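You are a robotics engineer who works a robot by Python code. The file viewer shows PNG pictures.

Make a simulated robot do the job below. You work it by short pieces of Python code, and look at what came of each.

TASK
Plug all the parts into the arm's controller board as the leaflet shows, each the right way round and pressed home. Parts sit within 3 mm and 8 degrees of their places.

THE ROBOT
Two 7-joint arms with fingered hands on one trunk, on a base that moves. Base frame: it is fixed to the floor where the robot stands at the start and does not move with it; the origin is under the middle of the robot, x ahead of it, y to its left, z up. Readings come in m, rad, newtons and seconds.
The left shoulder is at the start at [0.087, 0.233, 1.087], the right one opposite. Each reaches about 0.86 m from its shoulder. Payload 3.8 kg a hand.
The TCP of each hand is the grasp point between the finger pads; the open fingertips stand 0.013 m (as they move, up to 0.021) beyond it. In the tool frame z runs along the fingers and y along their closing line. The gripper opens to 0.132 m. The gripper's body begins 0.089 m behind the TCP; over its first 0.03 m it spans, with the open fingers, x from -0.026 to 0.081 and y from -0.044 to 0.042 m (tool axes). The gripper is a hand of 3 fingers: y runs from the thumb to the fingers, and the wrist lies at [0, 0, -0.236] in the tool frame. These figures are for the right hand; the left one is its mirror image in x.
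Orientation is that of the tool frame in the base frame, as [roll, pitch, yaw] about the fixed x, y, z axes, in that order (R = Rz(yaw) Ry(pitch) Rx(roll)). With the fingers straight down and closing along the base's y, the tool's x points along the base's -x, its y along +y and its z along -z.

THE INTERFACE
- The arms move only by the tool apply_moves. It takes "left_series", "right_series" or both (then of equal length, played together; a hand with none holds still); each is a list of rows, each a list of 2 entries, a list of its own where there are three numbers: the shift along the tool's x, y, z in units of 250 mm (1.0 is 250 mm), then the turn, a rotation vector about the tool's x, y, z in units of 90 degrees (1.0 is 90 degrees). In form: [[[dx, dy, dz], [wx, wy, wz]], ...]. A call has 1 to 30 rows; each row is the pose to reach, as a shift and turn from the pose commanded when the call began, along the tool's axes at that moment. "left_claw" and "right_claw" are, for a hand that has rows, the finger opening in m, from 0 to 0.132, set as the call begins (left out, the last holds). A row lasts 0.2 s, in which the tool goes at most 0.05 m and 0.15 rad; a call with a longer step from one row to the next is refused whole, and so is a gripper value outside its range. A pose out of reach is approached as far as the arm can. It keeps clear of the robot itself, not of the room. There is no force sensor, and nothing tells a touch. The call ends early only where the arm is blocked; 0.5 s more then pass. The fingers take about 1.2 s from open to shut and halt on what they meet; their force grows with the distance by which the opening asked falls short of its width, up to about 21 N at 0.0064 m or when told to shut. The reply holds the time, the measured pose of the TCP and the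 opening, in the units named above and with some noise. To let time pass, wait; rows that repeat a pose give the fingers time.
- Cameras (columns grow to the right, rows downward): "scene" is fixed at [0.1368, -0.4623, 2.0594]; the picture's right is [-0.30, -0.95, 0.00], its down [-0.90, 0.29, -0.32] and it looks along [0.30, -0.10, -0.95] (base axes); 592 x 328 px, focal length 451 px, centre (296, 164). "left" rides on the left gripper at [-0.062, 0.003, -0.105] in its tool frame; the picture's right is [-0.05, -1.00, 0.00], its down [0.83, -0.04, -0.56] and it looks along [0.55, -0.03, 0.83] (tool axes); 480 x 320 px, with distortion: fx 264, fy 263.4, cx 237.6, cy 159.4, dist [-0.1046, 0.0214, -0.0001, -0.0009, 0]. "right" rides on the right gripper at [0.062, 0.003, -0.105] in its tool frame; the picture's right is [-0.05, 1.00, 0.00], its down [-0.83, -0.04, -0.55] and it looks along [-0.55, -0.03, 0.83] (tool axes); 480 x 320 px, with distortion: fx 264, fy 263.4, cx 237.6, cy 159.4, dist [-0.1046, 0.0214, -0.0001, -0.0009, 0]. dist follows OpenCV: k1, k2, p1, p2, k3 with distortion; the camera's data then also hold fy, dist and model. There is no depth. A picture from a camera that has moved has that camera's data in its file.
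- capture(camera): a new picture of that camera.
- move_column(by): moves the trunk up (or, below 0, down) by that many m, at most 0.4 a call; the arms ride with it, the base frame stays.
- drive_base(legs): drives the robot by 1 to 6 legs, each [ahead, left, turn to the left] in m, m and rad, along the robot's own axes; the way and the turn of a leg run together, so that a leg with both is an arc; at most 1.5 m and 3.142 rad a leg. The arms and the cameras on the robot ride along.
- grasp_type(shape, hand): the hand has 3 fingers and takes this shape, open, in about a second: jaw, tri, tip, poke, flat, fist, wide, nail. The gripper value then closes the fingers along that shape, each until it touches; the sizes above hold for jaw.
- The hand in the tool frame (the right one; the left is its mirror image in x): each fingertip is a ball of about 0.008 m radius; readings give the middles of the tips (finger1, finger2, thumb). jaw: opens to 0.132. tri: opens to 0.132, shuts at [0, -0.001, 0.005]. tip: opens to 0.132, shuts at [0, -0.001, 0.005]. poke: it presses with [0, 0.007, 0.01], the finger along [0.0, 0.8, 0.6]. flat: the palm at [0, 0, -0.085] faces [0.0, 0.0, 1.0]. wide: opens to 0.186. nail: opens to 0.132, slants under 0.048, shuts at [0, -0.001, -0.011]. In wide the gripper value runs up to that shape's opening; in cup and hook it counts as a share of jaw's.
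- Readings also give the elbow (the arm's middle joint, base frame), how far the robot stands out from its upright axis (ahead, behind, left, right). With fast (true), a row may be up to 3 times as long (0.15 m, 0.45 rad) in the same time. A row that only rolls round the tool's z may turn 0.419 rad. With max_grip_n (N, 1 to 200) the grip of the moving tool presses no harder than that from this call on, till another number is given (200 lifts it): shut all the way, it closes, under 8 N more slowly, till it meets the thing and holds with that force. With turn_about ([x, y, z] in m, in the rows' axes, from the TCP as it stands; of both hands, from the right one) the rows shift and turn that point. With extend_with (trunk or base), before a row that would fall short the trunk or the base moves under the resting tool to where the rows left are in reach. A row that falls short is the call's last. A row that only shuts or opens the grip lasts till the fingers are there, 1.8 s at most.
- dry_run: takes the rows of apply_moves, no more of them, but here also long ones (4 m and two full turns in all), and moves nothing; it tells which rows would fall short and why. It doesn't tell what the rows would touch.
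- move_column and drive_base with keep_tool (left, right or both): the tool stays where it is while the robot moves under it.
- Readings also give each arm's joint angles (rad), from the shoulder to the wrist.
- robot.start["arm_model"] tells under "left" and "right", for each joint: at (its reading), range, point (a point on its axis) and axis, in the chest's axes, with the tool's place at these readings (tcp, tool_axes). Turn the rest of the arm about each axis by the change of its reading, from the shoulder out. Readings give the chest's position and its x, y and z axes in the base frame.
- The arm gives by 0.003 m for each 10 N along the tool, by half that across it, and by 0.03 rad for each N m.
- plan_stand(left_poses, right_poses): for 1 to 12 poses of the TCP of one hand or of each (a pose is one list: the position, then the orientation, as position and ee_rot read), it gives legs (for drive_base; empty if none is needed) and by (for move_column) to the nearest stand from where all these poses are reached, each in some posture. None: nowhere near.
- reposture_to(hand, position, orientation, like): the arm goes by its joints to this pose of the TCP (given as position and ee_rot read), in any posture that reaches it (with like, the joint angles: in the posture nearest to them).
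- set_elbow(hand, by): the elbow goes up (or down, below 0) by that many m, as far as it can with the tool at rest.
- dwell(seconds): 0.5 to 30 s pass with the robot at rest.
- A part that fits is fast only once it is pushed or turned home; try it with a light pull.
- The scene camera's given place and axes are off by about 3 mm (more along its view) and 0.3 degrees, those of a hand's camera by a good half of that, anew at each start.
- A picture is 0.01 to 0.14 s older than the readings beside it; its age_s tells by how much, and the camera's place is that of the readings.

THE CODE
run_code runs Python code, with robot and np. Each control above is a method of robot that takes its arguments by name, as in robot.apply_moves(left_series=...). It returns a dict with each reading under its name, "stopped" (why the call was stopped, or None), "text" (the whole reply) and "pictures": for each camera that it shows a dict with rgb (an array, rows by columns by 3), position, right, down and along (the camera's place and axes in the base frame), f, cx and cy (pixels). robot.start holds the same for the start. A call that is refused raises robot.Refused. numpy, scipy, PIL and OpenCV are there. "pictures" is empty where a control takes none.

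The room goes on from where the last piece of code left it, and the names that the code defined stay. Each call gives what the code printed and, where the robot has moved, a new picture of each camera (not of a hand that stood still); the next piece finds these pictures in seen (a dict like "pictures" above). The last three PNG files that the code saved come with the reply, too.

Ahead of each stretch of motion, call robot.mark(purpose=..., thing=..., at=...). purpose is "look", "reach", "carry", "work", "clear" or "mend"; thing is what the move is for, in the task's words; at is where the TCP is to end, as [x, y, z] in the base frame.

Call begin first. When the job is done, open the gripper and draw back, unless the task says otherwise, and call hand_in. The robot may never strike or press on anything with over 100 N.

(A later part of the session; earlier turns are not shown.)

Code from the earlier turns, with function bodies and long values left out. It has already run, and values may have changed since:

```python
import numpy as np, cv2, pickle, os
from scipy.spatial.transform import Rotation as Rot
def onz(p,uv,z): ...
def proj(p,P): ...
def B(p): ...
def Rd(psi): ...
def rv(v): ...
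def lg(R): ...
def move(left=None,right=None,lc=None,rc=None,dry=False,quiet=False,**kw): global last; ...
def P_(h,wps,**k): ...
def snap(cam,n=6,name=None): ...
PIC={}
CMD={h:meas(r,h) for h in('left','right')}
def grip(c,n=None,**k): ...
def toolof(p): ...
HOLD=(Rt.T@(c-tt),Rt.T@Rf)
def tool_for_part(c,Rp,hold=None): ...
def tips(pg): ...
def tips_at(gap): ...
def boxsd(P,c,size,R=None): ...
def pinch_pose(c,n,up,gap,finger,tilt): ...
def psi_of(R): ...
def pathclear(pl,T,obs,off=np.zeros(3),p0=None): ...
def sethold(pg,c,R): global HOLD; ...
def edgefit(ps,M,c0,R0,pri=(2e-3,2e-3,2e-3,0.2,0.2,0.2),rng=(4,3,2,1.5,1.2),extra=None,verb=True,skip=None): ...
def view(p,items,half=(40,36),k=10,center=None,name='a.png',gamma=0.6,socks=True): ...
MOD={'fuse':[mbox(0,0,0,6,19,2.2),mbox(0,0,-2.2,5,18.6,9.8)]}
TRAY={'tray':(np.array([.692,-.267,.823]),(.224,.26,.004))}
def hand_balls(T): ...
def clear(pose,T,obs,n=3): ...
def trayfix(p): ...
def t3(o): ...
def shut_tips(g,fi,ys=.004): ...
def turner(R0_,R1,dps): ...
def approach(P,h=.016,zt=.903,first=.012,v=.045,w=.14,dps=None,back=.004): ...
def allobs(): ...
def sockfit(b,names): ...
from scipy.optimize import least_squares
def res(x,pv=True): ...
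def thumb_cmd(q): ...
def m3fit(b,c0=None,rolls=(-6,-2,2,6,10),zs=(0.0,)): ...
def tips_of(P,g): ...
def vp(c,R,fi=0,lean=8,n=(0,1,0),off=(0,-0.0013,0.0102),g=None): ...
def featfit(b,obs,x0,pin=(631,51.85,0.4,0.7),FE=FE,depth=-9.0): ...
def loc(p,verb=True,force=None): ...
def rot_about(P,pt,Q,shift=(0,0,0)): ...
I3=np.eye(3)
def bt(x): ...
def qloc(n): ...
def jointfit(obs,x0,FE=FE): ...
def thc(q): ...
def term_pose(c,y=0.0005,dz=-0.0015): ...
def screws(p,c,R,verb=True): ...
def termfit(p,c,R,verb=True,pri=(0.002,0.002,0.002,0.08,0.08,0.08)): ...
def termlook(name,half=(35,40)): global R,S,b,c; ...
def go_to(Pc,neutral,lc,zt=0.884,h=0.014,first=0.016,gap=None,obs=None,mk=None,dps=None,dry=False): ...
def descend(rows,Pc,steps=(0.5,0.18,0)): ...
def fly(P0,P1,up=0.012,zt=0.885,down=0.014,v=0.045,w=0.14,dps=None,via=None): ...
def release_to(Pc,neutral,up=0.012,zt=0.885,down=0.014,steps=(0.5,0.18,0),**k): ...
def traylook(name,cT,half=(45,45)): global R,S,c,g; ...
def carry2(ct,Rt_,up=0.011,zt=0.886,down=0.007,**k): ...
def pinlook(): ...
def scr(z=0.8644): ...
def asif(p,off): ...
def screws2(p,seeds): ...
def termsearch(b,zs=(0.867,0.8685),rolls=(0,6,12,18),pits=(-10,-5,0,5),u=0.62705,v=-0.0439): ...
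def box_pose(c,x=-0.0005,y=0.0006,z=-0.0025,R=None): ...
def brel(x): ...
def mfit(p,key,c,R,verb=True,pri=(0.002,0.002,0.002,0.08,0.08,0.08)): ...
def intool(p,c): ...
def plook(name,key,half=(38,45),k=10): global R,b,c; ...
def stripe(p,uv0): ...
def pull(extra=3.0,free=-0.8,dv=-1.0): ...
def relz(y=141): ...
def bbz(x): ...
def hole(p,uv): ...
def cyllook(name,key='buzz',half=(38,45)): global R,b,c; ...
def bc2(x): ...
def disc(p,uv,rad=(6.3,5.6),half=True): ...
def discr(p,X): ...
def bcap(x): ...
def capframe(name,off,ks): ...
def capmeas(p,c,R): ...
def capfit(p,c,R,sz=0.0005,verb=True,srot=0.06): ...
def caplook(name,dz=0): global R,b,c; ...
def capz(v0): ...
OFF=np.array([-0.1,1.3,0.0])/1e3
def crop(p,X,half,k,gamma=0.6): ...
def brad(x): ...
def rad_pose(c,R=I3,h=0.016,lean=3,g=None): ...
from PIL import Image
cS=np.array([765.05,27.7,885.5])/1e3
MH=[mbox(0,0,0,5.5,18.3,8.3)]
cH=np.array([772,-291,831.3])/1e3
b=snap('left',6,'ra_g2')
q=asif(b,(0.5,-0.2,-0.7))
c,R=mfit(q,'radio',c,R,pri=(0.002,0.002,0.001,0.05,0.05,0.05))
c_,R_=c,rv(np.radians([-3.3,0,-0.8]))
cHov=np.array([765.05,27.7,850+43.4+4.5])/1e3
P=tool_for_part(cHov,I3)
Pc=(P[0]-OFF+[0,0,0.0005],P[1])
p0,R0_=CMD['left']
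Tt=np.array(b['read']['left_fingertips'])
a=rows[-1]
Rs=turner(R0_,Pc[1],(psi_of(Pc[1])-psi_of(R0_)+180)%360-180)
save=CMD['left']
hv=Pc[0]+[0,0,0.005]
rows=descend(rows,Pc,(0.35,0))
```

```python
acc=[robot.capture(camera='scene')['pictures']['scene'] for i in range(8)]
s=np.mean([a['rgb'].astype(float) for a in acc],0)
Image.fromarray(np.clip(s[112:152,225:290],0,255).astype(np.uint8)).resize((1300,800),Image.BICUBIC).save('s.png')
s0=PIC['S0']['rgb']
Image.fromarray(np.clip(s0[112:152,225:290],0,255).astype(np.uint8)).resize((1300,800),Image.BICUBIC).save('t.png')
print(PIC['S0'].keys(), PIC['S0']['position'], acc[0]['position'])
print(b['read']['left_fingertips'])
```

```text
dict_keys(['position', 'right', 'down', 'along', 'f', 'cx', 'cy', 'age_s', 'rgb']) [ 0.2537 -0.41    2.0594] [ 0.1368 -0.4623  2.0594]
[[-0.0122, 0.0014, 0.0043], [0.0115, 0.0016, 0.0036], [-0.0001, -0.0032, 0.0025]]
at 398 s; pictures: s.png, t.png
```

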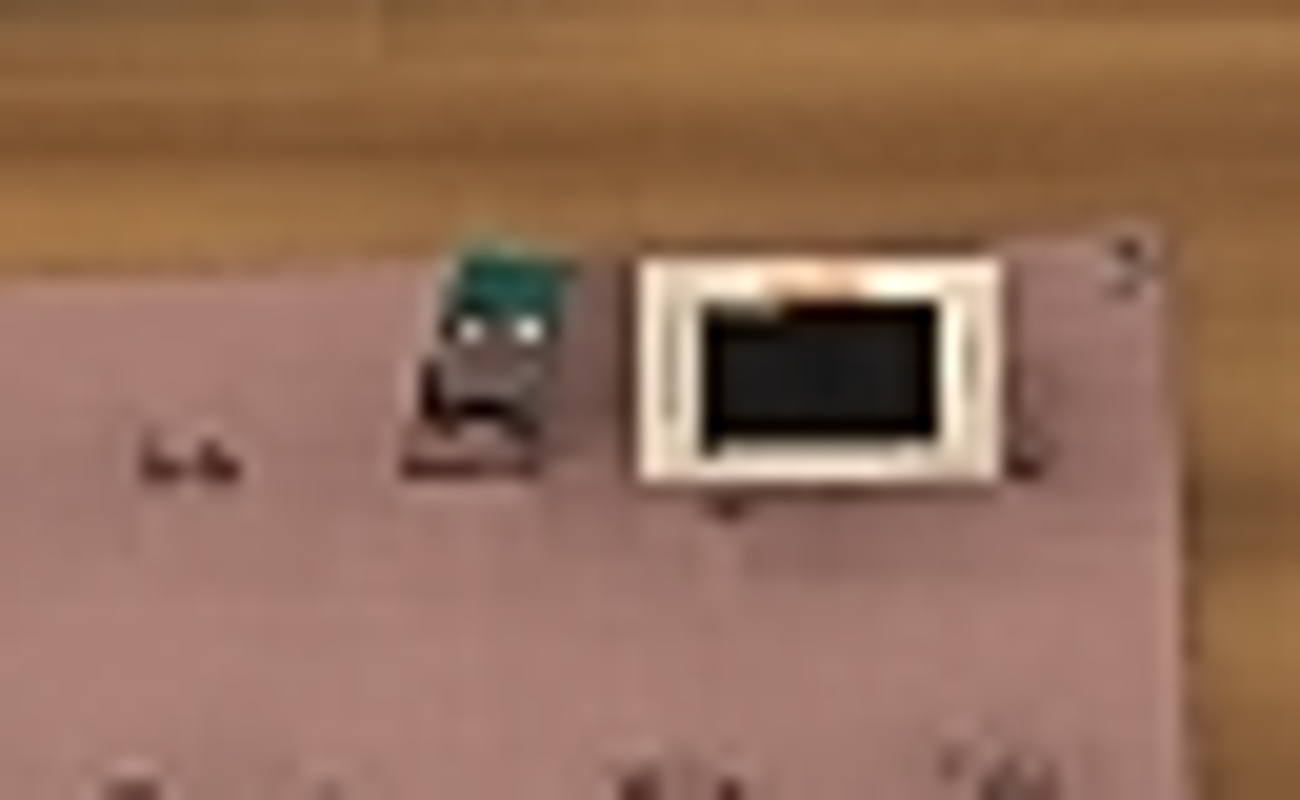

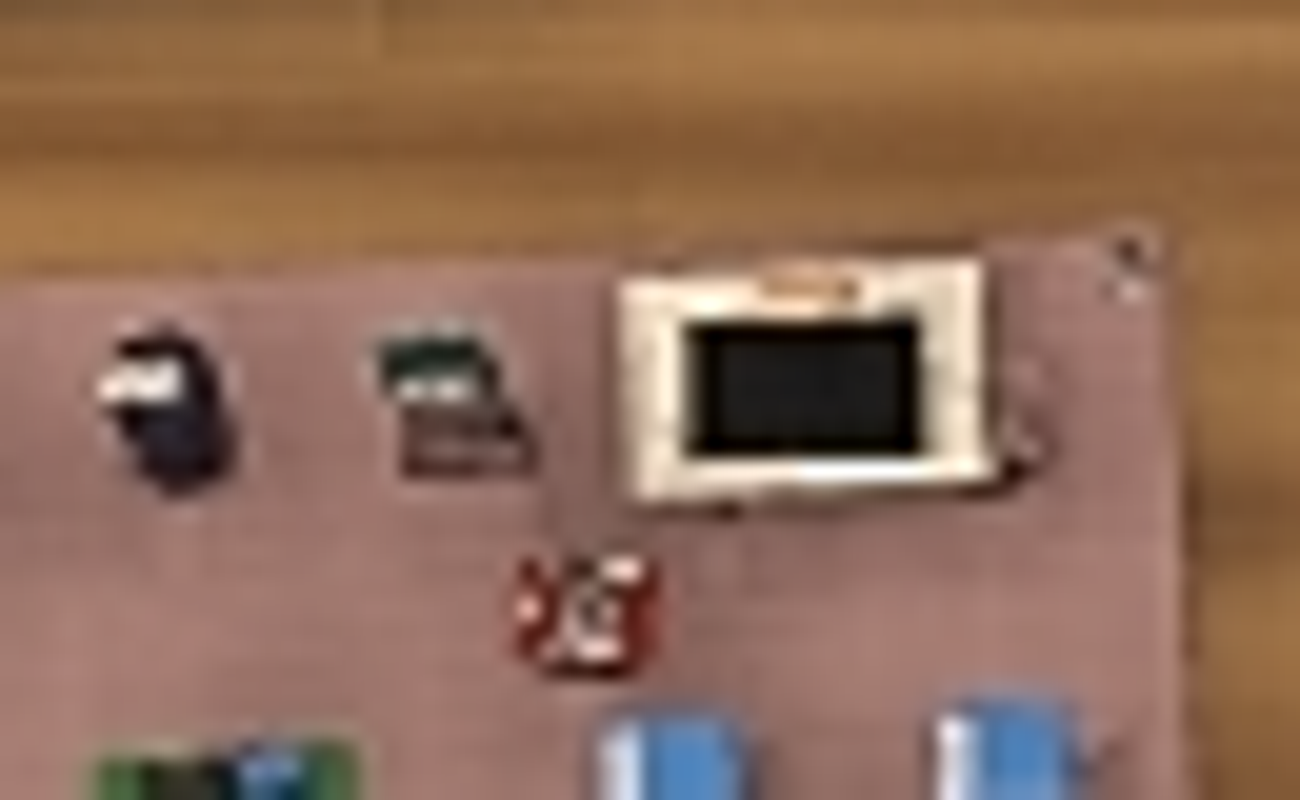

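```python
S1=dict(PIC['S0']); S1['rgb']=s; PIC['S_radio']=S1
f=lambda x,y:(225+x/20-0.5,112+y/20-0.5)
for nm,xy,z in [('top L',(462,245),.825),('top R',(582,263),.825),('bot L',(418,400),.827),('bot R',(535,432),.827),('oled FL',(638,258),.8337),('oled FR',(1003,256),.8337),('oled NL',(640,485),.8337),('oled NR',(1003,483),.8337),('holder L',(402,470),.825),('holder R',(542,470),.825),('tray edge',(300,272),.823)]:
    print(nm,np.round(onz(S1,f(*xy),z)*1e3,1))
for k,v in TRAY.items(): print(k,np.round(np.array(v[0])*1e3,1),np.round(np.array(v[1])*1e3,1))
am=robot.start['arm_model']['left']; print(am if not isinstance(am,dict) else {k:(v if k!='joints' else [j['range'] for j in v]) for k,v in am.items()})
```

```text
top L [ 800.7 -288.3  825. ]
top R [ 797.1 -306.1  825. ]
bot L [ 775.1 -281.8  827. ]
bot R [ 769.3 -299.   827. ]
oled FL [ 793.7 -315.1  833.7]
oled FR [ 791.8 -369.   833.7]
oled NL [ 757.5 -314.9  833.7]
oled NR [ 755.6 -368.1  833.7]
holder L [ 764.9 -279.2  825. ]
holder R [ 764.1 -299.8  825. ]
tray edge [ 798.2 -263.9  823. ]
tray [ 692. -267.  823.] [224. 260.   4.]
hred [ 601.9 -172.4  831.3] [ 6.3 19.5  8.3]
hyel [ 601.9 -212.3  831.3] [ 6.3 19.5  8.3]
hX1 [ 601.7 -292.3  831.3] [ 6.5 18.5  8.3]
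hX2 [ 601.7 -332.3  831.3] [ 6.5 18.5  8.3]
hX3 [ 601.7 -372.3  831.3] [ 6.5 18.5  8.3]
hd1f [ 663.1 -172.1  831.3] [ 5.5 22.5  8.3]
hd1n [ 651.1 -172.3  831.3] [ 5.5 17.5  8.3]
hd2n [ 651.1 -220.2  831.3] [ 5.5 17.5  8.3]
hd3f [ 663.6 -268.1  831.3] [ 5.5 22.5  8.3]
hd3n [ 651.1 -267.9  831.3] [ 5.5 17.5  8.3]
hnf [ 664.8 -351.8  831.3] [ 5.5 42.   8.3]
hpl [ 721.8 -182.1  831.3] [ 5.5 52.5  8.3]
hps [ 701.4 -182.3  831.3] [ 5.5 28.5  8.3]
hd2f [ 663.5 -220.2  831.3] [ 5.5 22.5  8.3]
hnn [ 649.5 -351.9  831.3] [ 5.5 34.   8.3]
oled [ 776.9 -343.3  833.7] [34.5 52.5 11. ]
radio0 [ 772.  -291.   867.1] [ 1.6 15.8 36. ]
radio1 [ 769.8 -291.   855.2] [ 2.8 11.9 16. ]
hradio [ 772.  -291.   831.3] [ 5.5 18.3  8.3]
oledS [ 775.1 -343.3  835.1] [22.7 35.4  2. ]
h5a [ 712.  -242.3  831.3] [18.5  5.5  8.3]
h5b [ 712.  -272.1  831.3] [12.5  5.5  8.3]
{'at': [2.25566, 0.59481, -1.04964, 1.54933, -1.30236, 1.88112, -0.03962], 'range': [[-1.15192, 2.96706], [-0.40143, 2.56563], [-2.56563, 2.56563], [0.03491, 2.51327], [-2.86234, 2.86234], [-2.00713, 2.00713], [-3.00197, 3.00197]], 'point': [[0.02, 0.1739, 0.0], [0.0358, 0.2331, 0.0318], [0.1075, 0.2426, 0.096], [0.2712, 0.2367, 0.2541], [0.2833, 0.1496, 0.3011], [0.2623, -0.043, 0.3597], [0.2871, -0.043, 0.3106]], 'axis': [[0.0, -0.9553, -0.2955], [-0.6326, -0.2289, 0.7399], [-0.7411, -0.0987, -0.6641], [0.6606, -0.2837, -0.6951], [0.1038, 0.9515, -0.2897], [0.8921, 0.0397, 0.4501], [-0.4504, 0.0001, 0.8928]], 'slides': [False, False, False, False, False, False, False], 'tcp': [0.3687, -0.043, 0.1487], 'tool_axes': [[-0.8928, -0.0001, -0.4504], [0.0, 1.0, -0.0001], [0.4504, -0.0001, -0.8928]]}
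at 398 s; pictures: none, as the robot has not moved
```

```python
Pv=(np.array([0.787,-0.240,0.882]),Rd(92))
Ph=(np.array([0.790,-0.296,0.872]),Rd(78))
p0,R0_=CMD['left']; Rs=turner(R0_,Pv[1],92-psi_of(R0_))
rows=P_('left',[(p0+[0,-0.012,0.008],Rs(.03),.025),(p0+[0.004,-0.05,0.012],Rs(.2)),(Pv[0]+[0,0.05,0.008],Rs(.85)),(Pv[0],Rs(1),.02)],v=0.045,w=0.14)
print([np.round(p[0]*1e3).tolist() for p in rows])
r=move(left=rows+[Ph,(np.array([0.83,-0.296,0.82]),Rd(78))],dry=True)
print(pathclear(rows,tips_at(0.042),allobs()))
```

```text
[[760.0, 15.0, 895.0], [764.0, -20.0, 901.0], [769.0, -65.0, 899.0], [776.0, -110.0, 896.0], [782.0, -155.0, 893.0], [786.0, -192.0, 889.0], [787.0, -215.0, 886.0], [787.0, -233.0, 883.0], [787.0, -240.0, 882.0]]
11 rows; every row is in reach
left fingertips at the last pose, as now bent (base frame): [[0.735, -0.507, 0.816], [0.713, -0.496, 0.816], [0.722, -0.505, 0.818]]
((11.0, 'cC3_b', 'f1'), (19.1, 'radio0', 'th'))
at 400 s; pictures: scene
```

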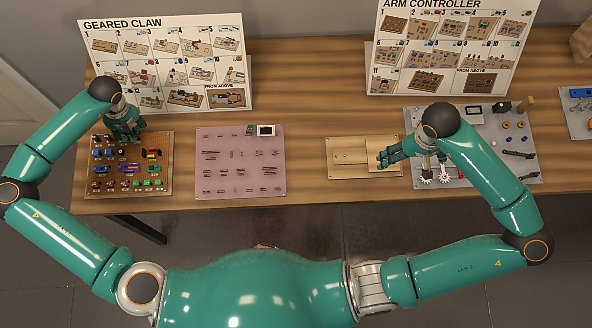

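```python
robot.mark(purpose='mend',thing='radio module',at=B(Ph[0]))
r=move(left=rows,lc=0.025)
b=snap('left',6,'rf_0'); q=asif(b,(0.3,0,-0.7))
Image.fromarray(b['rgb'].astype(np.uint8)).resize((1440,960),Image.LANCZOS).save('b.png')
crop(q,np.array([.786,-.296,.827]),(50,45),10,gamma=0.7)
```

```text
t 402.6 stopped None chest [0.1852, -0.3904, 1.0754]
left T [ 0.7879 -0.2385  0.8824] err mm [0.9 1.5 0.4] rot err deg [ 0.1  -0.23  0.29] open 0.0245 q [2.159, 0.902, -1.56, 1.566, -1.337, 1.421, -0.431]
at 403 s; pictures: scene, left, b.png, tmp.png
```

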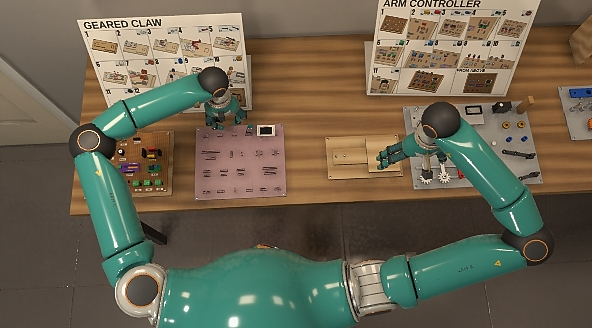

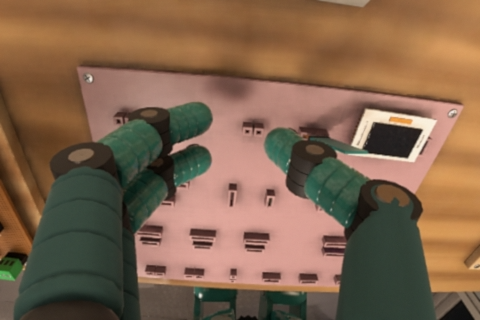

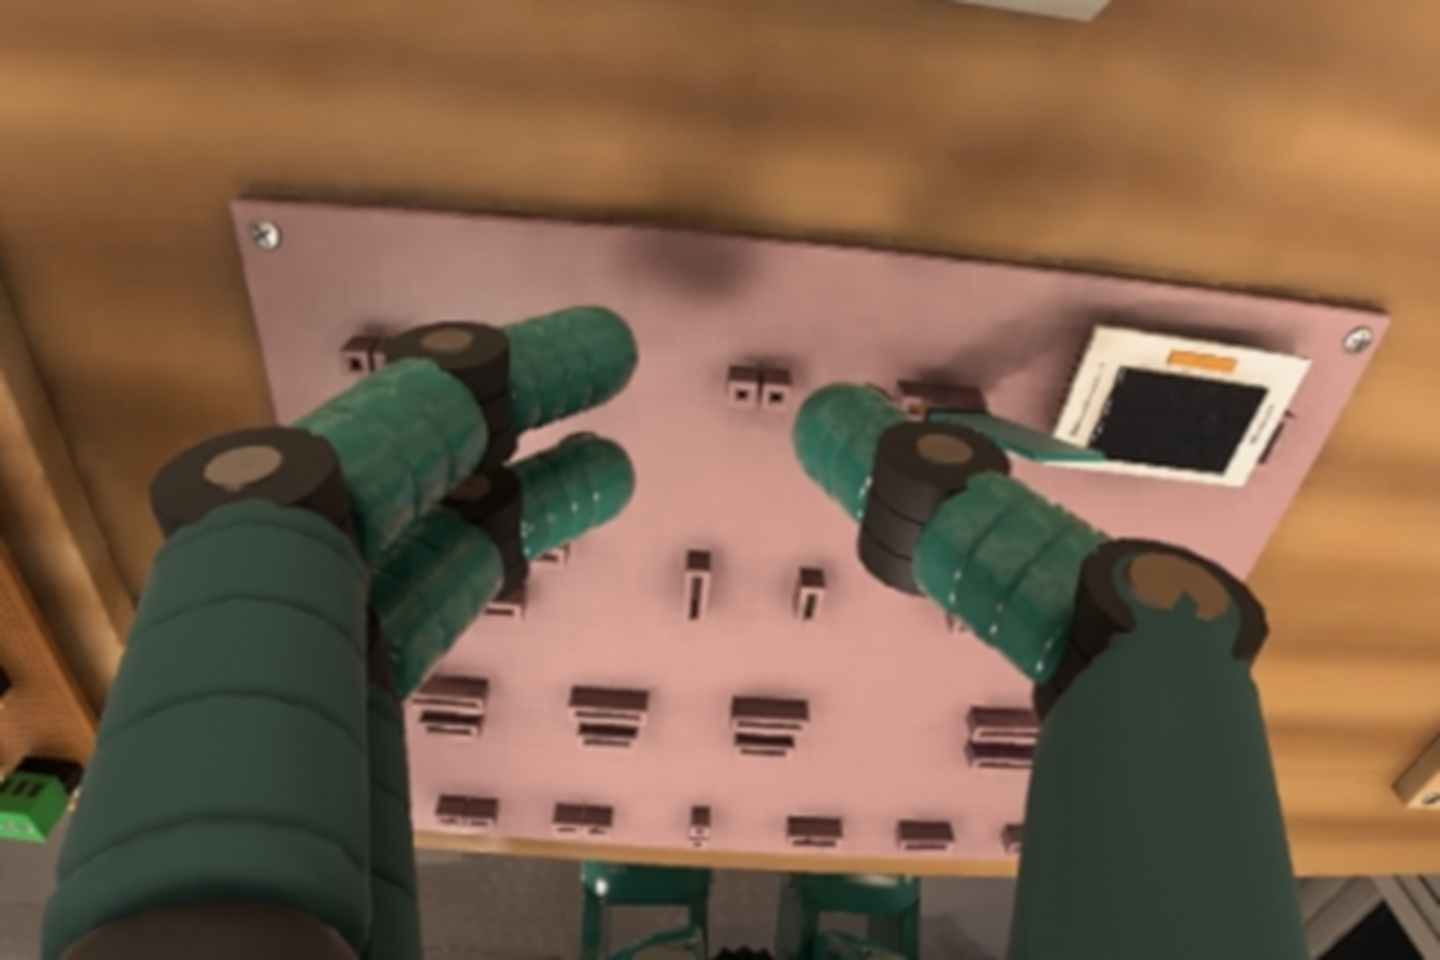

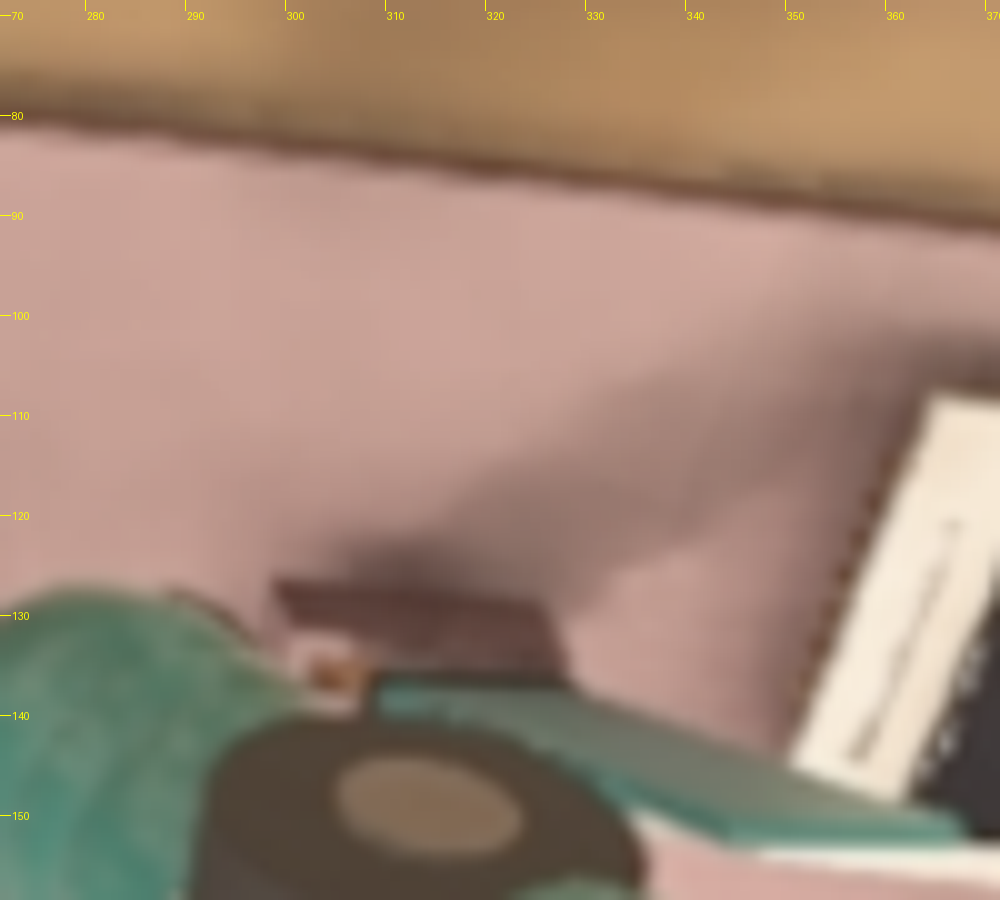

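```python
qt=trayfix(b); print('trayfix',np.round((toolof(qt)[0]-b['cmd'][0])*1e3,2))
q=asif(b,(0.3,0,-0.7))
print('holder foot',[np.round(onz(q,uv,0.823)*1e3,1) for uv in [(298.6,126.3),(325.3,128.6)]],[np.round(onz(qt,uv,0.823)*1e3,1) for uv in [(298.6,126.3),(325.3,128.6)]])
sh=np.mean([proj(S1,np.array([[.7693,-.2835,.825]]))[0]-f(402,470),proj(S1,np.array([[.7693,-.3015,.825]]))[0]-f(542,470)],0); print('scene shift px',sh)
FE_={'tL-':(-.8,7.9,0),'tR-':(-.8,-7.9,0),'tR+':(.8,-7.9,0),'bL+':(.8,7.9,-33.5),'bR+':(.8,-7.9,-33.5),'bL-':(-.8,7.9,-33.5),'bR-':(-.8,-7.9,-33.5)}
o1={'tL-':(344,153),'tR-':(368.3,153),'tR+':(367,150),'bL+':(309,136.8),'bR+':(328.5,137.3)}
o2={'tL-':f(462,245),'tR-':f(582,263),'bL-':f(425,375),'bR-':f(545,405)}
def res(x):
    R=rv(x[3:]);o=[]
    for k,uv in o1.items(): o+=list((proj(q,((x[:3]+R@FE_[k])/1e3)[None])[0]-uv)/0.6)
    for k,uv in o2.items(): o+=list((proj(S1,((x[:3]+R@FE_[k])/1e3)[None])[0]-np.array(uv)-sh)/0.8)
    return o
o=least_squares(res,[785,-302,866,0.25,0.35,0]); print(np.round(o.x[:3],1),np.round(Rot.from_rotvec(o.x[3:]).as_euler('xyz',degrees=True),1),np.round(o.fun,1))
c,R=o.x[:3]/1e3,rv(o.x[3:])
print('pins tip',[np.round(c*1e3+R@[0,y,-43.4],1) for y in (6.35,-6.35)],'pin root',[np.round(c*1e3+R@[0,y,-35.7],1) for y in (6.35,-6.35)])
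view(q,[(MOD['radio'],c,R,(255,0,0)),(MH,cH+[0,-0.0012,0],I3,(0,0,255))],half=(50,35),k=11,name='a.png',socks=False)
```

```text
trayfix [ 0.27  0.08 -0.64]
holder foot [array([ 773.8, -283.3,  823. ]), array([ 773.9, -302.3,  823. ])] [array([ 774. , -283.2,  823. ]), array([ 774.2, -302.2,  823. ])]
scene shift px [ 1.0074 -1.5497]
[ 784.3 -303.1  869.7] [17.4 17.9  0.5] [ 0.7  0.  -1.9 -0.2  1.3  0.  -0.6 -0.   1.1 -0.1 -0.1  0.1 -0.9  0.1 -0.7  1.3 -1.6  0.5]
pins tip [array([ 772. , -284.2,  832.1]), array([ 770.9, -296.4,  828.5])] pin root [array([ 774.3, -286.5,  839.1]), array([ 773.2, -298.6,  835.5])]
box (303, 112) k 11
at 403 s; pictures: a.png
```

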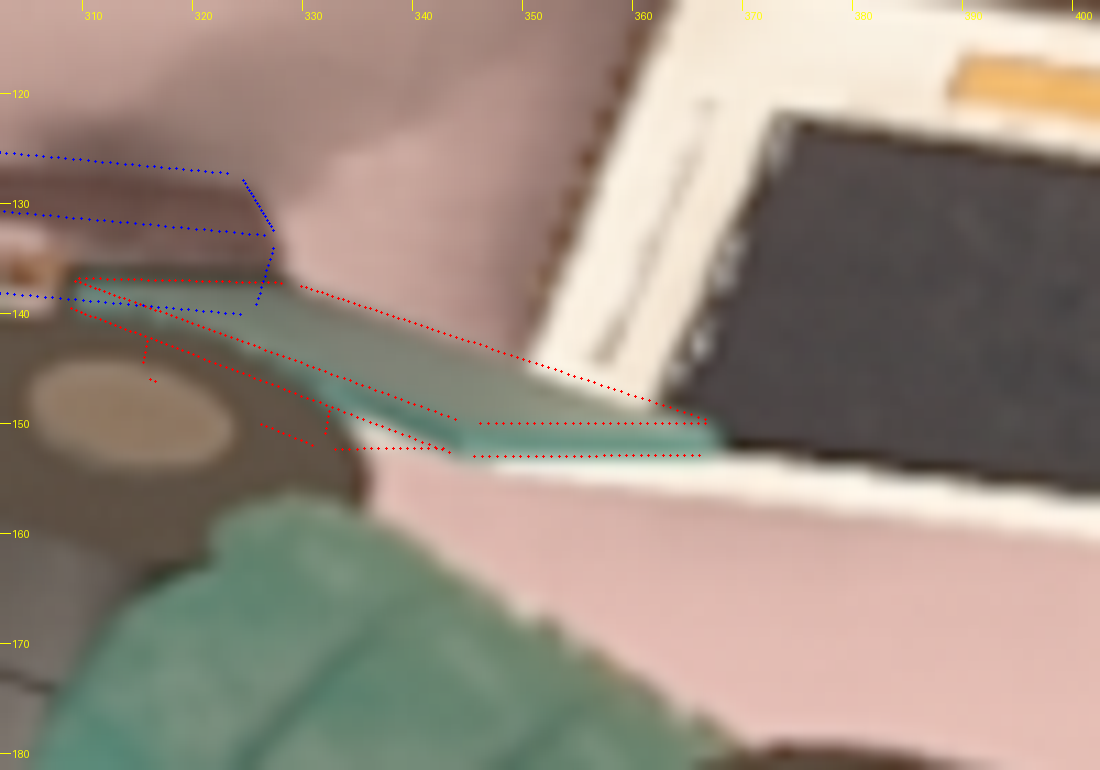

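```python
cL,RL=c.copy(),R.copy()
GF=0.0165
def face_pose(c,R,h=0.018,roll=0,g=GF):
    mid=np.array(c)+R@np.array([-0.0014,0,-h]); n=-R[:,0]
    up=rv(R[:,0]*np.radians(roll))@R[:,2]
    return pinch_pose(mid,n,up,g,0,0)
obsT={k:v for k,v in allobs().items() if k not in('radio0','radio1')}
def partclear(P,T,c,R):
    bl=hand_balls(T);X=np.array([x[0] for x in bl])@P[1].T+P[0];rr=np.array([x[1] for x in bl]);X=(X-c)@R
    d=np.minimum(boxsd(X,MOD['radio'][0][1],MOD['radio'][0][2]),boxsd(X,MOD['radio'][1][1],MOD['radio'][1][2]))-rr
    w=np.array([x[2] for x in bl]);return [round(d[w==i].min()*1e3,1) for i in range(3)]
for roll in (0,-8,-17):
    PL=face_pose(cL,RL,0.018,roll); PS=face_pose(cS,I3,0.018,roll)
    print('roll',roll,'psi',round(psi_of(PL[1]),1),round(psi_of(PS[1]),1),'z',np.round(PL[1][:,2],2),np.round(PS[1][:,2],2))
    print('  tray',clear(PL,tips_at(0.033),obsT),clear(PL,shut_tips(GF,0,.0015),obsT),partclear(PL,tips_at(0.033),cL,RL),partclear(PL,shut_tips(GF,0,.0015),cL,RL))
    print('  sock',clear(PS,tips_at(0.033),obsT),clear(PS,shut_tips(GF,0,.0015),obsT))
    print('  tips',tips_of(PL,GF))
    r=move(left=[(CMD['left'][0]+[0,0,.01],Rd(150)),(PL[0]-PL[1][:,2]*0.035,PL[1]),PL,(PL[0]+[0,0,.04],PL[1]),(PS[0]+[0,0,.03],PS[1]),(PS[0]-[0,0,.01],PS[1])],dry=True)
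```

```text
roll 0 psi -144.0 -143.9 z [-0.36  0.29 -0.89] [-0.06 -0.   -1.  ]
  tray [(1.9, 'oled', 'f2'), (4.1, 'oledS', 'f2'), (12.6, 'tray', 'f2')] [(3.6, 'oled', 'f2'), (8.3, 'oledS', 'f2'), (9.4, 'hradio', 'f2')] [np.float64(6.4), np.float64(8.4), np.float64(5.6)] [np.float64(-0.3), np.float64(2.0), np.float64(-1.1)]
  sock [(12.3, 'radio0_b', 'th'), (14.3, 'board_b', 'f2'), (14.7, 'oled0_b', 'f1')] [(6.5, 'radio0_b', 'f2'), (13.6, 'board_b', 'f2'), (17.8, 'cC3_b', 'th')]
  tips [[767.9, -297.9, 856.9], [779.4, -316.1, 846.3], [787.4, -297.7, 850.6]]
6 rows; every row is in reach
left fingertips at the last pose, as now bent (base frame): [[0.722, -0.174, 0.859], [0.731, -0.197, 0.858], [0.765, -0.171, 0.857]]
roll -8 psi -142.6 -144.5 z [-0.36  0.16 -0.92] [-0.06 -0.14 -0.99]
  tray [(4.3, 'oledS', 'f2'), (5.1, 'oled', 'f2'), (14.2, 'tray', 'th')] [(2.9, 'oled', 'f2'), (9.1, 'oledS', 'f2'), (11.7, 'hradio', 'f2')] [np.float64(6.4), np.float64(8.2), np.float64(5.6)] [np.float64(-0.3), np.float64(2.0), np.float64(-1.1)]
  sock [(11.8, 'radio0_b', 'th'), (13.8, 'board_b', 'th'), (14.7, 'cC3_b', 'th')] [(8.8, 'radio0_b', 'f2'), (14.7, 'board_b', 'f1'), (15.1, 'cC3_b', 'th')]
  tips [[767.9, -297.9, 856.9], [780.2, -316.8, 848.8], [787.4, -297.7, 850.6]]
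6 rows; every row is in reach
left fingertips at the last pose, as now bent (base frame): [[0.722, -0.174, 0.86], [0.731, -0.196, 0.862], [0.765, -0.171, 0.856]]
roll -17 psi -141.5 -145.9 z [-0.37  0.   -0.93] [-0.06 -0.29 -0.95]
  tray [(7.7, 'oledS', 'f2'), (9.1, 'oled', 'f2'), (13.4, 'tray', 'th')] [(5.0, 'oled', 'f2'), (8.9, 'oledS', 'f2'), (13.3, 'hradio', 'th')] [np.float64(6.4), np.float64(7.5), np.float64(5.6)] [np.float64(-0.3), np.float64(1.5), np.float64(-1.1)]
  sock [(11.3, 'radio0_b', 'th'), (12.3, 'cC3_b', 'th'), (12.5, 'board_b', 'th')] [(8.6, 'radio0_b', 'th'), (12.2, 'cC3_b', 'th'), (14.4, 'board_b', 'th')]
  tips [[767.9, -297.9, 856.9], [781.2, -317.2, 851.6], [787.4, -297.7, 850.6]]
6 rows; every row is in reach
left fingertips at the last pose, as now bent (base frame): [[0.722, -0.174, 0.861], [0.731, -0.196, 0.866], [0.765, -0.171, 0.855]]
at 403 s; pictures: scene
```

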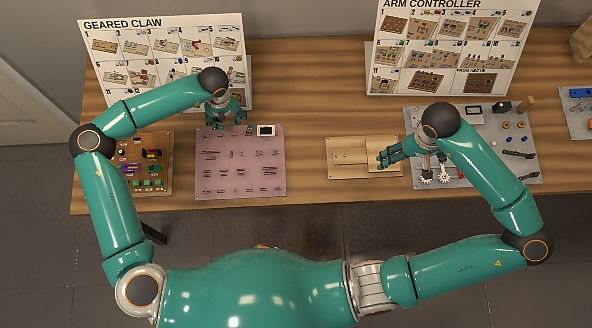

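```python
PL=face_pose(cL,RL,0.018,-6)
hv=(PL[0]+RL[:,2]*0.034,PL[1]); print(np.round(hv[0]*1e3,1))
p0,R0_=CMD['left']; Rs=turner(R0_,hv[1],(psi_of(hv[1])-psi_of(R0_))%360)
rows=P_('left',[(p0+[0,-0.008,0.012],Rs(.15),.02),(np.array([.789,-.275,.900]),Rs(.55)),(hv[0]+[0,0.008,0.008],Rs(.92)),(hv[0],Rs(1),.015)],v=0.04,w=0.14)
for p in rows: print(np.round(p[0]*1e3,1),round(psi_of(p[1])),partclear(p,tips_at(0.035),cL,RL))
r=move(left=rows,dry=True)
```

```text
[ 791.4 -314.   886.5]
[ 787.  -241.2  883.8] 95 [np.float64(64.0), np.float64(60.3), np.float64(27.0)]
[ 787.  -244.3  888.5] 102 [np.float64(63.1), np.float64(57.6), np.float64(26.8)]
[ 787.1 -247.9  892.9] 110 [np.float64(61.7), np.float64(54.1), np.float64(26.5)]
[ 787.3 -252.   894.9] 118 [np.float64(58.9), np.float64(49.3), np.float64(25.2)]
[ 787.6 -256.4  895.9] 126 [np.float64(55.3), np.float64(43.8), np.float64(24.5)]
[ 787.9 -260.7  896.8] 134 [np.float64(51.6), np.float64(38.4), np.float64(24.3)]
[ 788.3 -265.1  897.8] 142 [np.float64(47.8), np.float64(33.1), np.float64(24.3)]
[ 788.6 -269.4  898.8] 150 [np.float64(43.9), np.float64(28.3), np.float64(24.6)]
[ 788.9 -273.9  899.6] 158 [np.float64(39.9), np.float64(23.9), np.float64(24.9)]
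[ 789.3 -278.9  899.3] 166 [np.float64(35.1), np.float64(19.6), np.float64(24.2)]
[ 789.7 -284.3  898.4] 174 [np.float64(29.9), np.float64(16.2), np.float64(22.8)]
[ 790.1 -289.7  897.4] -178 [np.float64(25.2), np.float64(15.0), np.float64(21.4)]
[ 790.6 -295.1  896.5] -170 [np.float64(21.3), np.float64(14.2), np.float64(20.1)]
[ 791.  -300.6  895.5] -161 [np.float64(19.6), np.float64(13.8), np.float64(18.7)]
[ 791.3 -306.2  893.5] -153 [np.float64(19.5), np.float64(14.6), np.float64(16.8)]
[ 791.4 -311.8  888.8] -146 [np.float64(17.8), np.float64(15.8), np.float64(13.6)]
[ 791.4 -314.   886.5] -143 [np.float64(16.7), np.float64(16.8), np.float64(12.4)]
17 rows; every row is in reach
left fingertips at the last pose, as now bent (base frame): [[0.658, -0.505, 0.89], [0.665, -0.526, 0.881], [0.699, -0.501, 0.879]]
at 403 s; pictures: scene
```

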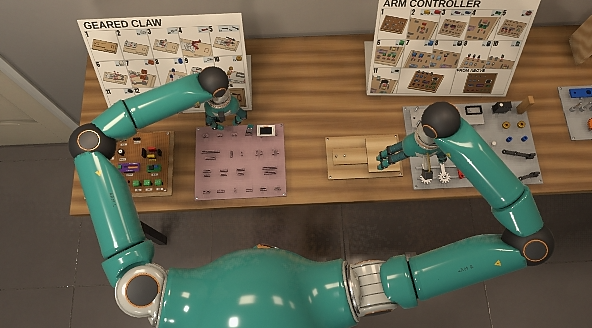

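```python
robot.mark(purpose='mend',thing='radio module',at=B(PL[0]))
r=move(left=rows,lc=0.018)
b=snap('left',6,'rf_1'); q=asif(b,(0.3,0,-0.7))
try:
    qt=trayfix(b); print('trayfix',np.round((toolof(qt)[0]-b['cmd'][0])*1e3,2),np.round(np.degrees(lg(toolof(qt)[1]@b['cmd'][1].T)),2))
except Exception as e: print(e)
view(q,[(MOD['radio'],cL,RL,(255,0,0)),(MH,cH+[-0.0005,-0.0015,0],I3,(0,0,255))],half=(40,40),k=11,name='a.png',socks=False,center=cL-RL[:,2]*0.018)
crop(q,cL-RL[:,2]*0.018,(40,40),11,gamma=0.7)
```

```text
t 406.5 stopped None chest [0.1852, -0.3908, 1.0761]
left T [ 0.7923 -0.3107  0.8853] err mm [ 0.9  3.3 -1.2] rot err deg [ 0.06 -0.08 -0.04] open 0.017 q [2.208, 0.295, -1.724, 0.607, -1.033, 1.871, 1.354]
trayfix [ 1.68  0.82 -1.31] [ 0.16 -0.18  0.04]
box (207, 63) k 11
at 406 s; pictures: scene, left, a.png, tmp.png
```

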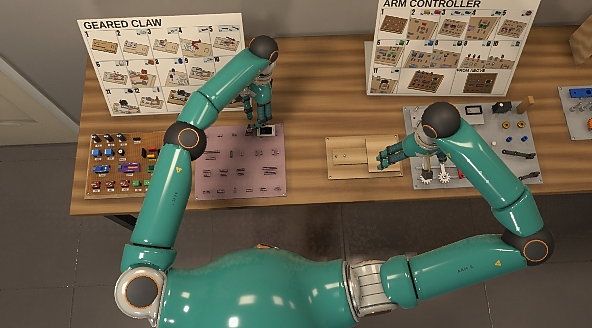

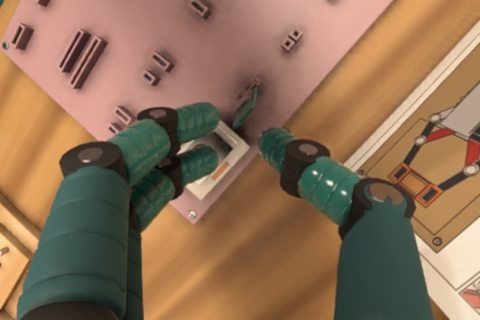

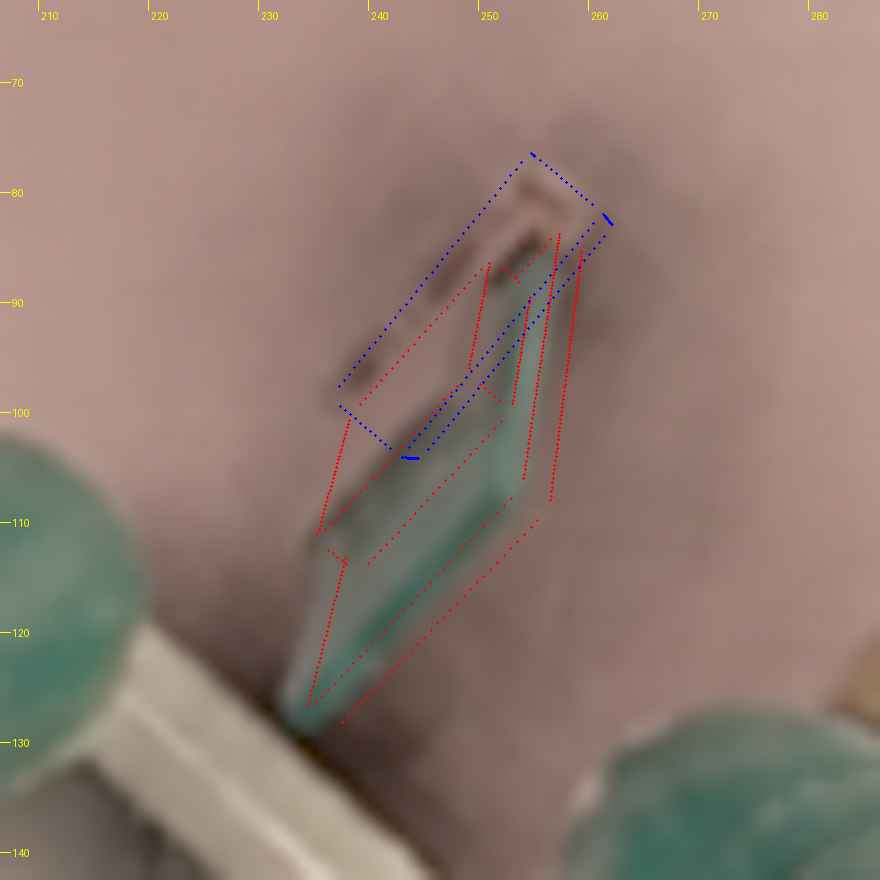

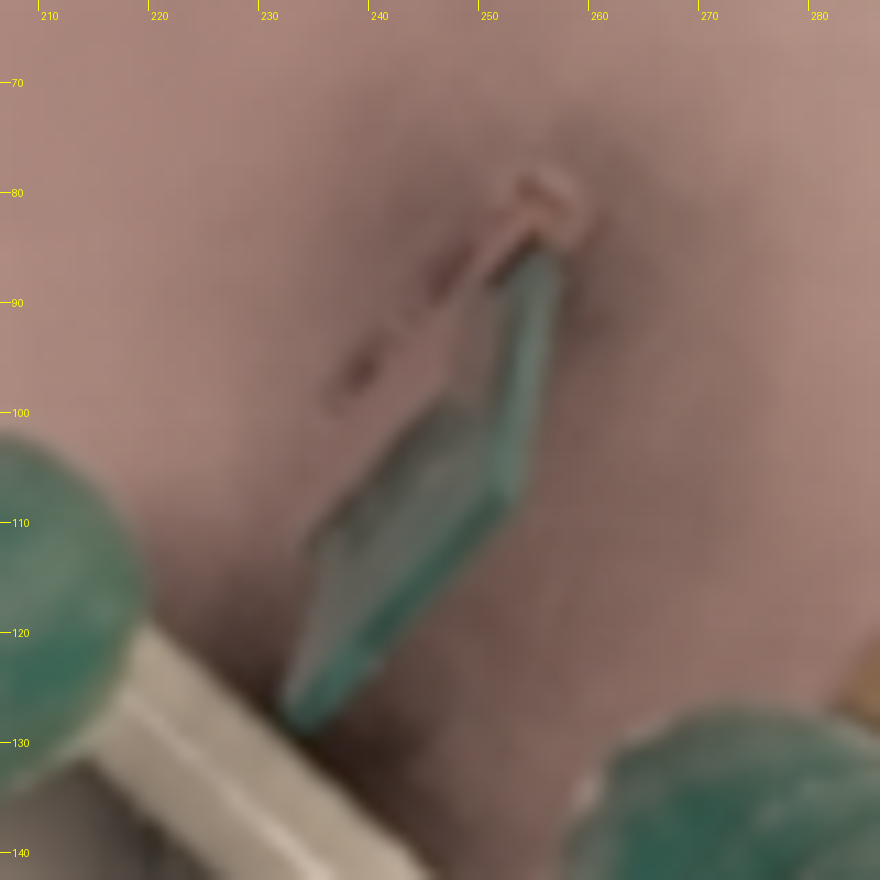

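```python
qa=trayfix(PIC['rf_0'])
c,R=edgefit([qa,qt],MOD['radio'],cL,RL,pri=(0.002,0.002,0.002,0.06,0.06,0.06),rng=(3,2,1.5,1.2))[:2]
view(qt,[(MOD['radio'],c,R,(255,0,0)),(MH,cH+[-0.0005,-0.0015,0],I3,(0,0,255))],half=(35,35),k=11,name='a.png',socks=False,center=cL-RL[:,2]*0.018)
view(qa,[(MOD['radio'],c,R,(255,0,0)),(MH,cH+[-0.0005,-0.0015,0],I3,(0,0,255))],half=(45,25),k=11,name='b.png',socks=False,center=cL-RL[:,2]*0.018)
print('pins tip',[np.round(c*1e3+R@[0,y,-43.4],1) for y in (6.35,-6.35)])
co,Ro=edgefit([qa],MOD['oled'],np.array([.7775,-.345,.8337]),I3,pri=(0.003,0.003,0.0003,0.01,0.01,0.06))[:2]
view(qa,[(MOD['oled'],co,Ro,(255,0,0))],half=(55,40),k=8,name='c.png',socks=False)
```

```text
fit [ 784.91 -302.89  870.85] rpy [17.9 18.   0.7] | n 386 med 0.22 sd [0.08 0.22 0.2 ] [0.8 0.2 0.4]
box (209, 68) k 11
box (289, 119) k 11
pins tip [array([ 772.5, -283.7,  833.4]), array([ 771.5, -295.7,  829.7])]
fit [ 777.7  -345.58  833.69] rpy [-0.2 -0.1 -1.7] | n 523 med 0.21 sd [0.12 0.19 0.26] [0.2 0.3 0.2]
box (334, 94) k 8
at 406 s; pictures: a.png, b.png, c.png
```

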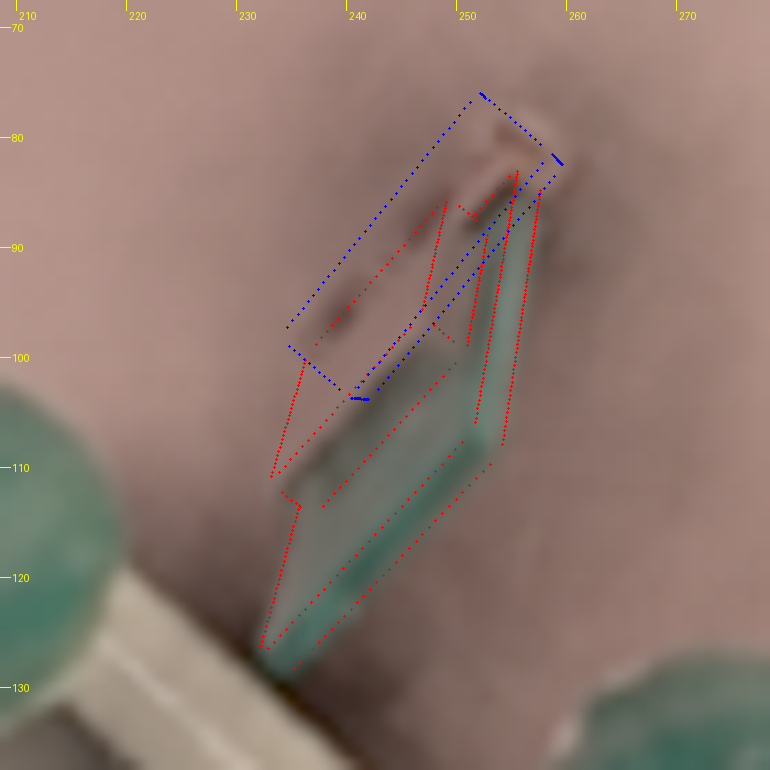

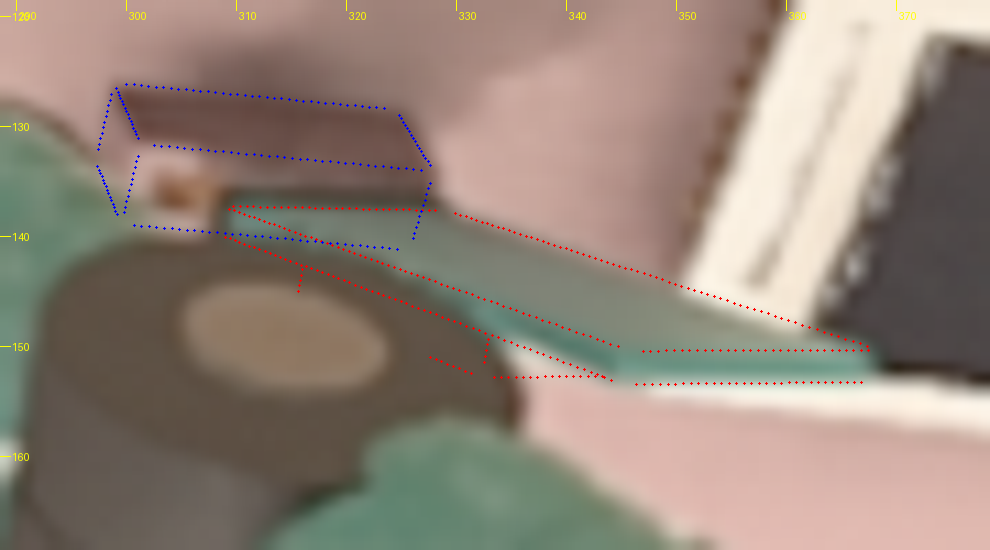

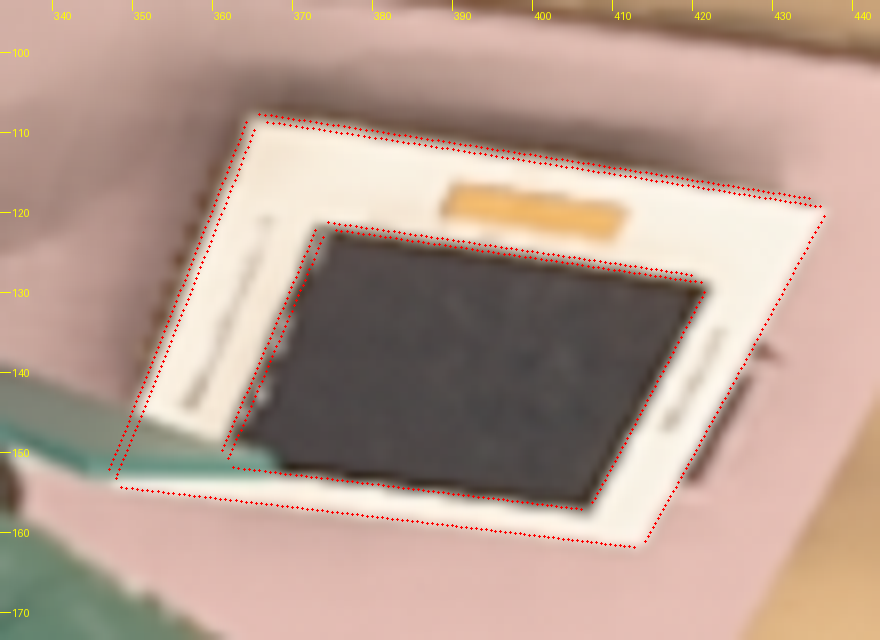

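```python
cL,RL=c.copy(),R.copy()
TRAY['oled']=(np.array([.7777,-.3456,.8337]),TRAY['oled'][1]); TRAY['oledS']=(np.array([.7759,-.3456,.8351]),TRAY['oledS'][1])
obsT={k:v for k,v in allobs().items() if k not in('radio0','radio1')}
PL=face_pose(cL+RL@[0,-0.0004,0],RL,0.0185,-6)
Pc=(PL[0]-np.array([1.3,0.4,-1.2])/1e3,PL[1])
p0,R0_=CMD['left']; print(np.round((p0-Pc[0])@RL*1e3,1),np.round(np.degrees(lg(Pc[1]@R0_.T)),1))
rows=[(Pc[0]+RL[:,2]*s/1e3,Pc[1]) for s in (28,19,10,3.5,0)]
for p in rows: 
    pp=(p[0]+np.array([1.3,0.4,-1.2])/1e3,p[1]); print(partclear(pp,tips_at(0.035),cL,RL),clear(pp,tips_at(0.035),obsT,1))
r=move(left=rows)
b=snap('left',6,'rf_2'); q=asif(b,(1.3,0.4,-1.2))
c,R=mfit(q,'radio',cL,RL,pri=(0.002,0.002,0.001,0.015,0.015,0.015))
tt,Rt=toolof(q); Tc=tt+tips_at(GF)@Rt.T
print('closed tips in the part frame',np.round((Tc-c)@R*1e3,1).tolist())
view(q,[(MOD['radio'],c,R,(255,0,0))],half=(45,45),k=10,name='a.png',socks=False,center=cL-RL[:,2]*0.018)
```

```text
[ 1.3  0.1 32.6] [0.5 0.1 0.1]
[np.float64(12.8), np.float64(13.0), np.float64(8.5)] [(28.8, 'oledS', 'f2')]
[np.float64(10.1), np.float64(9.7), np.float64(6.4)] [(20.7, 'oledS', 'f2')]
[np.float64(7.8), np.float64(9.5), np.float64(6.4)] [(12.7, 'oledS', 'f2')]
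[np.float64(7.2), np.float64(9.5), np.float64(6.4)] [(7.6, 'oledS', 'f2')]
[np.float64(7.2), np.float64(9.5), np.float64(6.4)] [(4.9, 'oled', 'f2')]
t 407.8 stopped None chest [0.1853, -0.391, 1.0761]
left T [ 0.7814 -0.3021  0.858 ] err mm [1.  2.2 0.6] rot err deg [-0.01 -0.1  -0.08] open 0.017 q [2.176, 0.365, -1.731, 0.777, -1.042, 1.789, 1.429]
fit [ 784.22 -302.99  870.03] rpy [17.1 17.1 -0.1] | n 233 med 0.17 sd [0.06 0.23 0.82] [0.5 0.3 0.4]
closed tips in the part frame [[-11.5, 0.1, -17.4], [2.7, -19.2, -16.7], [8.9, 0.2, -17.7]]
box (198, 89) k 10
at 408 s; pictures: scene, left, a.png
```

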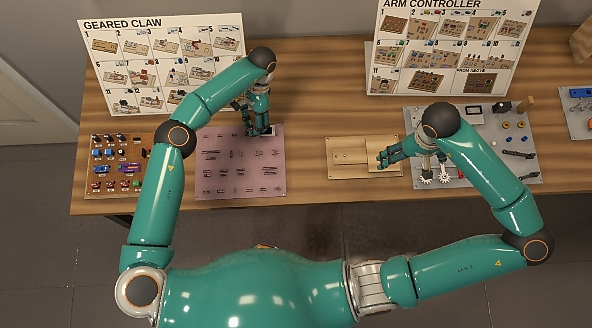

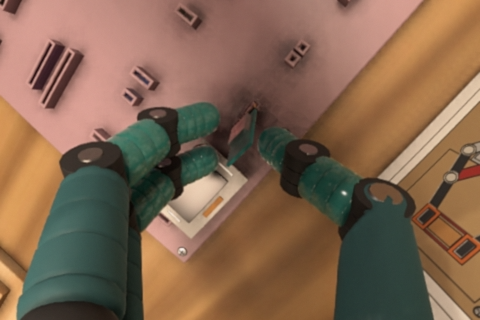

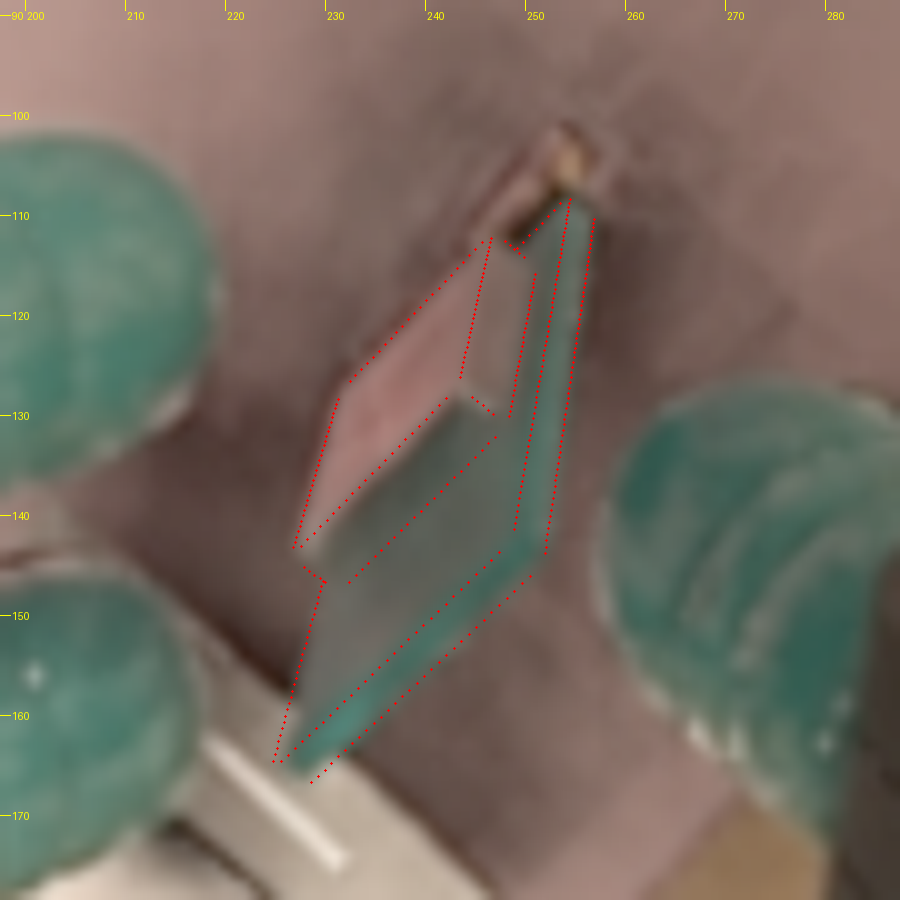

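```python
r=grip(0.0,20)
b=snap('left',6,'rf_3'); q=asif(b,(1.3,0.4,-1.2))
c0_,R0c=c.copy(),R.copy()
c,R=mfit(q,'radio',c,R,pri=(0.002,0.002,0.001,0.05,0.05,0.05))
Tc=tips(q)
print('tips in the part frame',np.round((Tc-c)@R*1e3,1).tolist())
view(q,[(MOD['radio'],c,R,(255,0,0))],half=(45,45),k=10,name='a.png',socks=False,center=cL-RL[:,2]*0.018)
crop(q,cL-RL[:,2]*0.018,(45,45),10,gamma=0.6)
```

```text
t 408.9 stopped None chest [0.1852, -0.3909, 1.0761]
left T [ 0.7816 -0.3017  0.8578] err mm [1.2 2.5 0.4] rot err deg [-0.01 -0.1  -0.08] open 0.0001 q [2.175, 0.365, -1.731, 0.777, -1.042, 1.789, 1.429]
tips [[-0.0128, 0.006, 0.0053], [0.0118, 0.002, 0.0032], [-0.0002, -0.0056, 0.0035]]
fit [ 783.68 -302.37  869.63] rpy [15.3 17.2 -0.6] | n 140 med 0.59 sd [0.08 0.28 0.95] [0.7 0.4 0.7]
tips [[768.7, -296.4, 857.3], [785.0, -313.6, 849.3], [784.8, -299.6, 852.1]]
tips in the part frame [[-10.7, 1.4, -17.2], [7.4, -15.8, -15.4], [6.2, -1.7, -16.6]]
box (198, 89) k 10
at 409 s; pictures: scene, left, a.png, tmp.png
```

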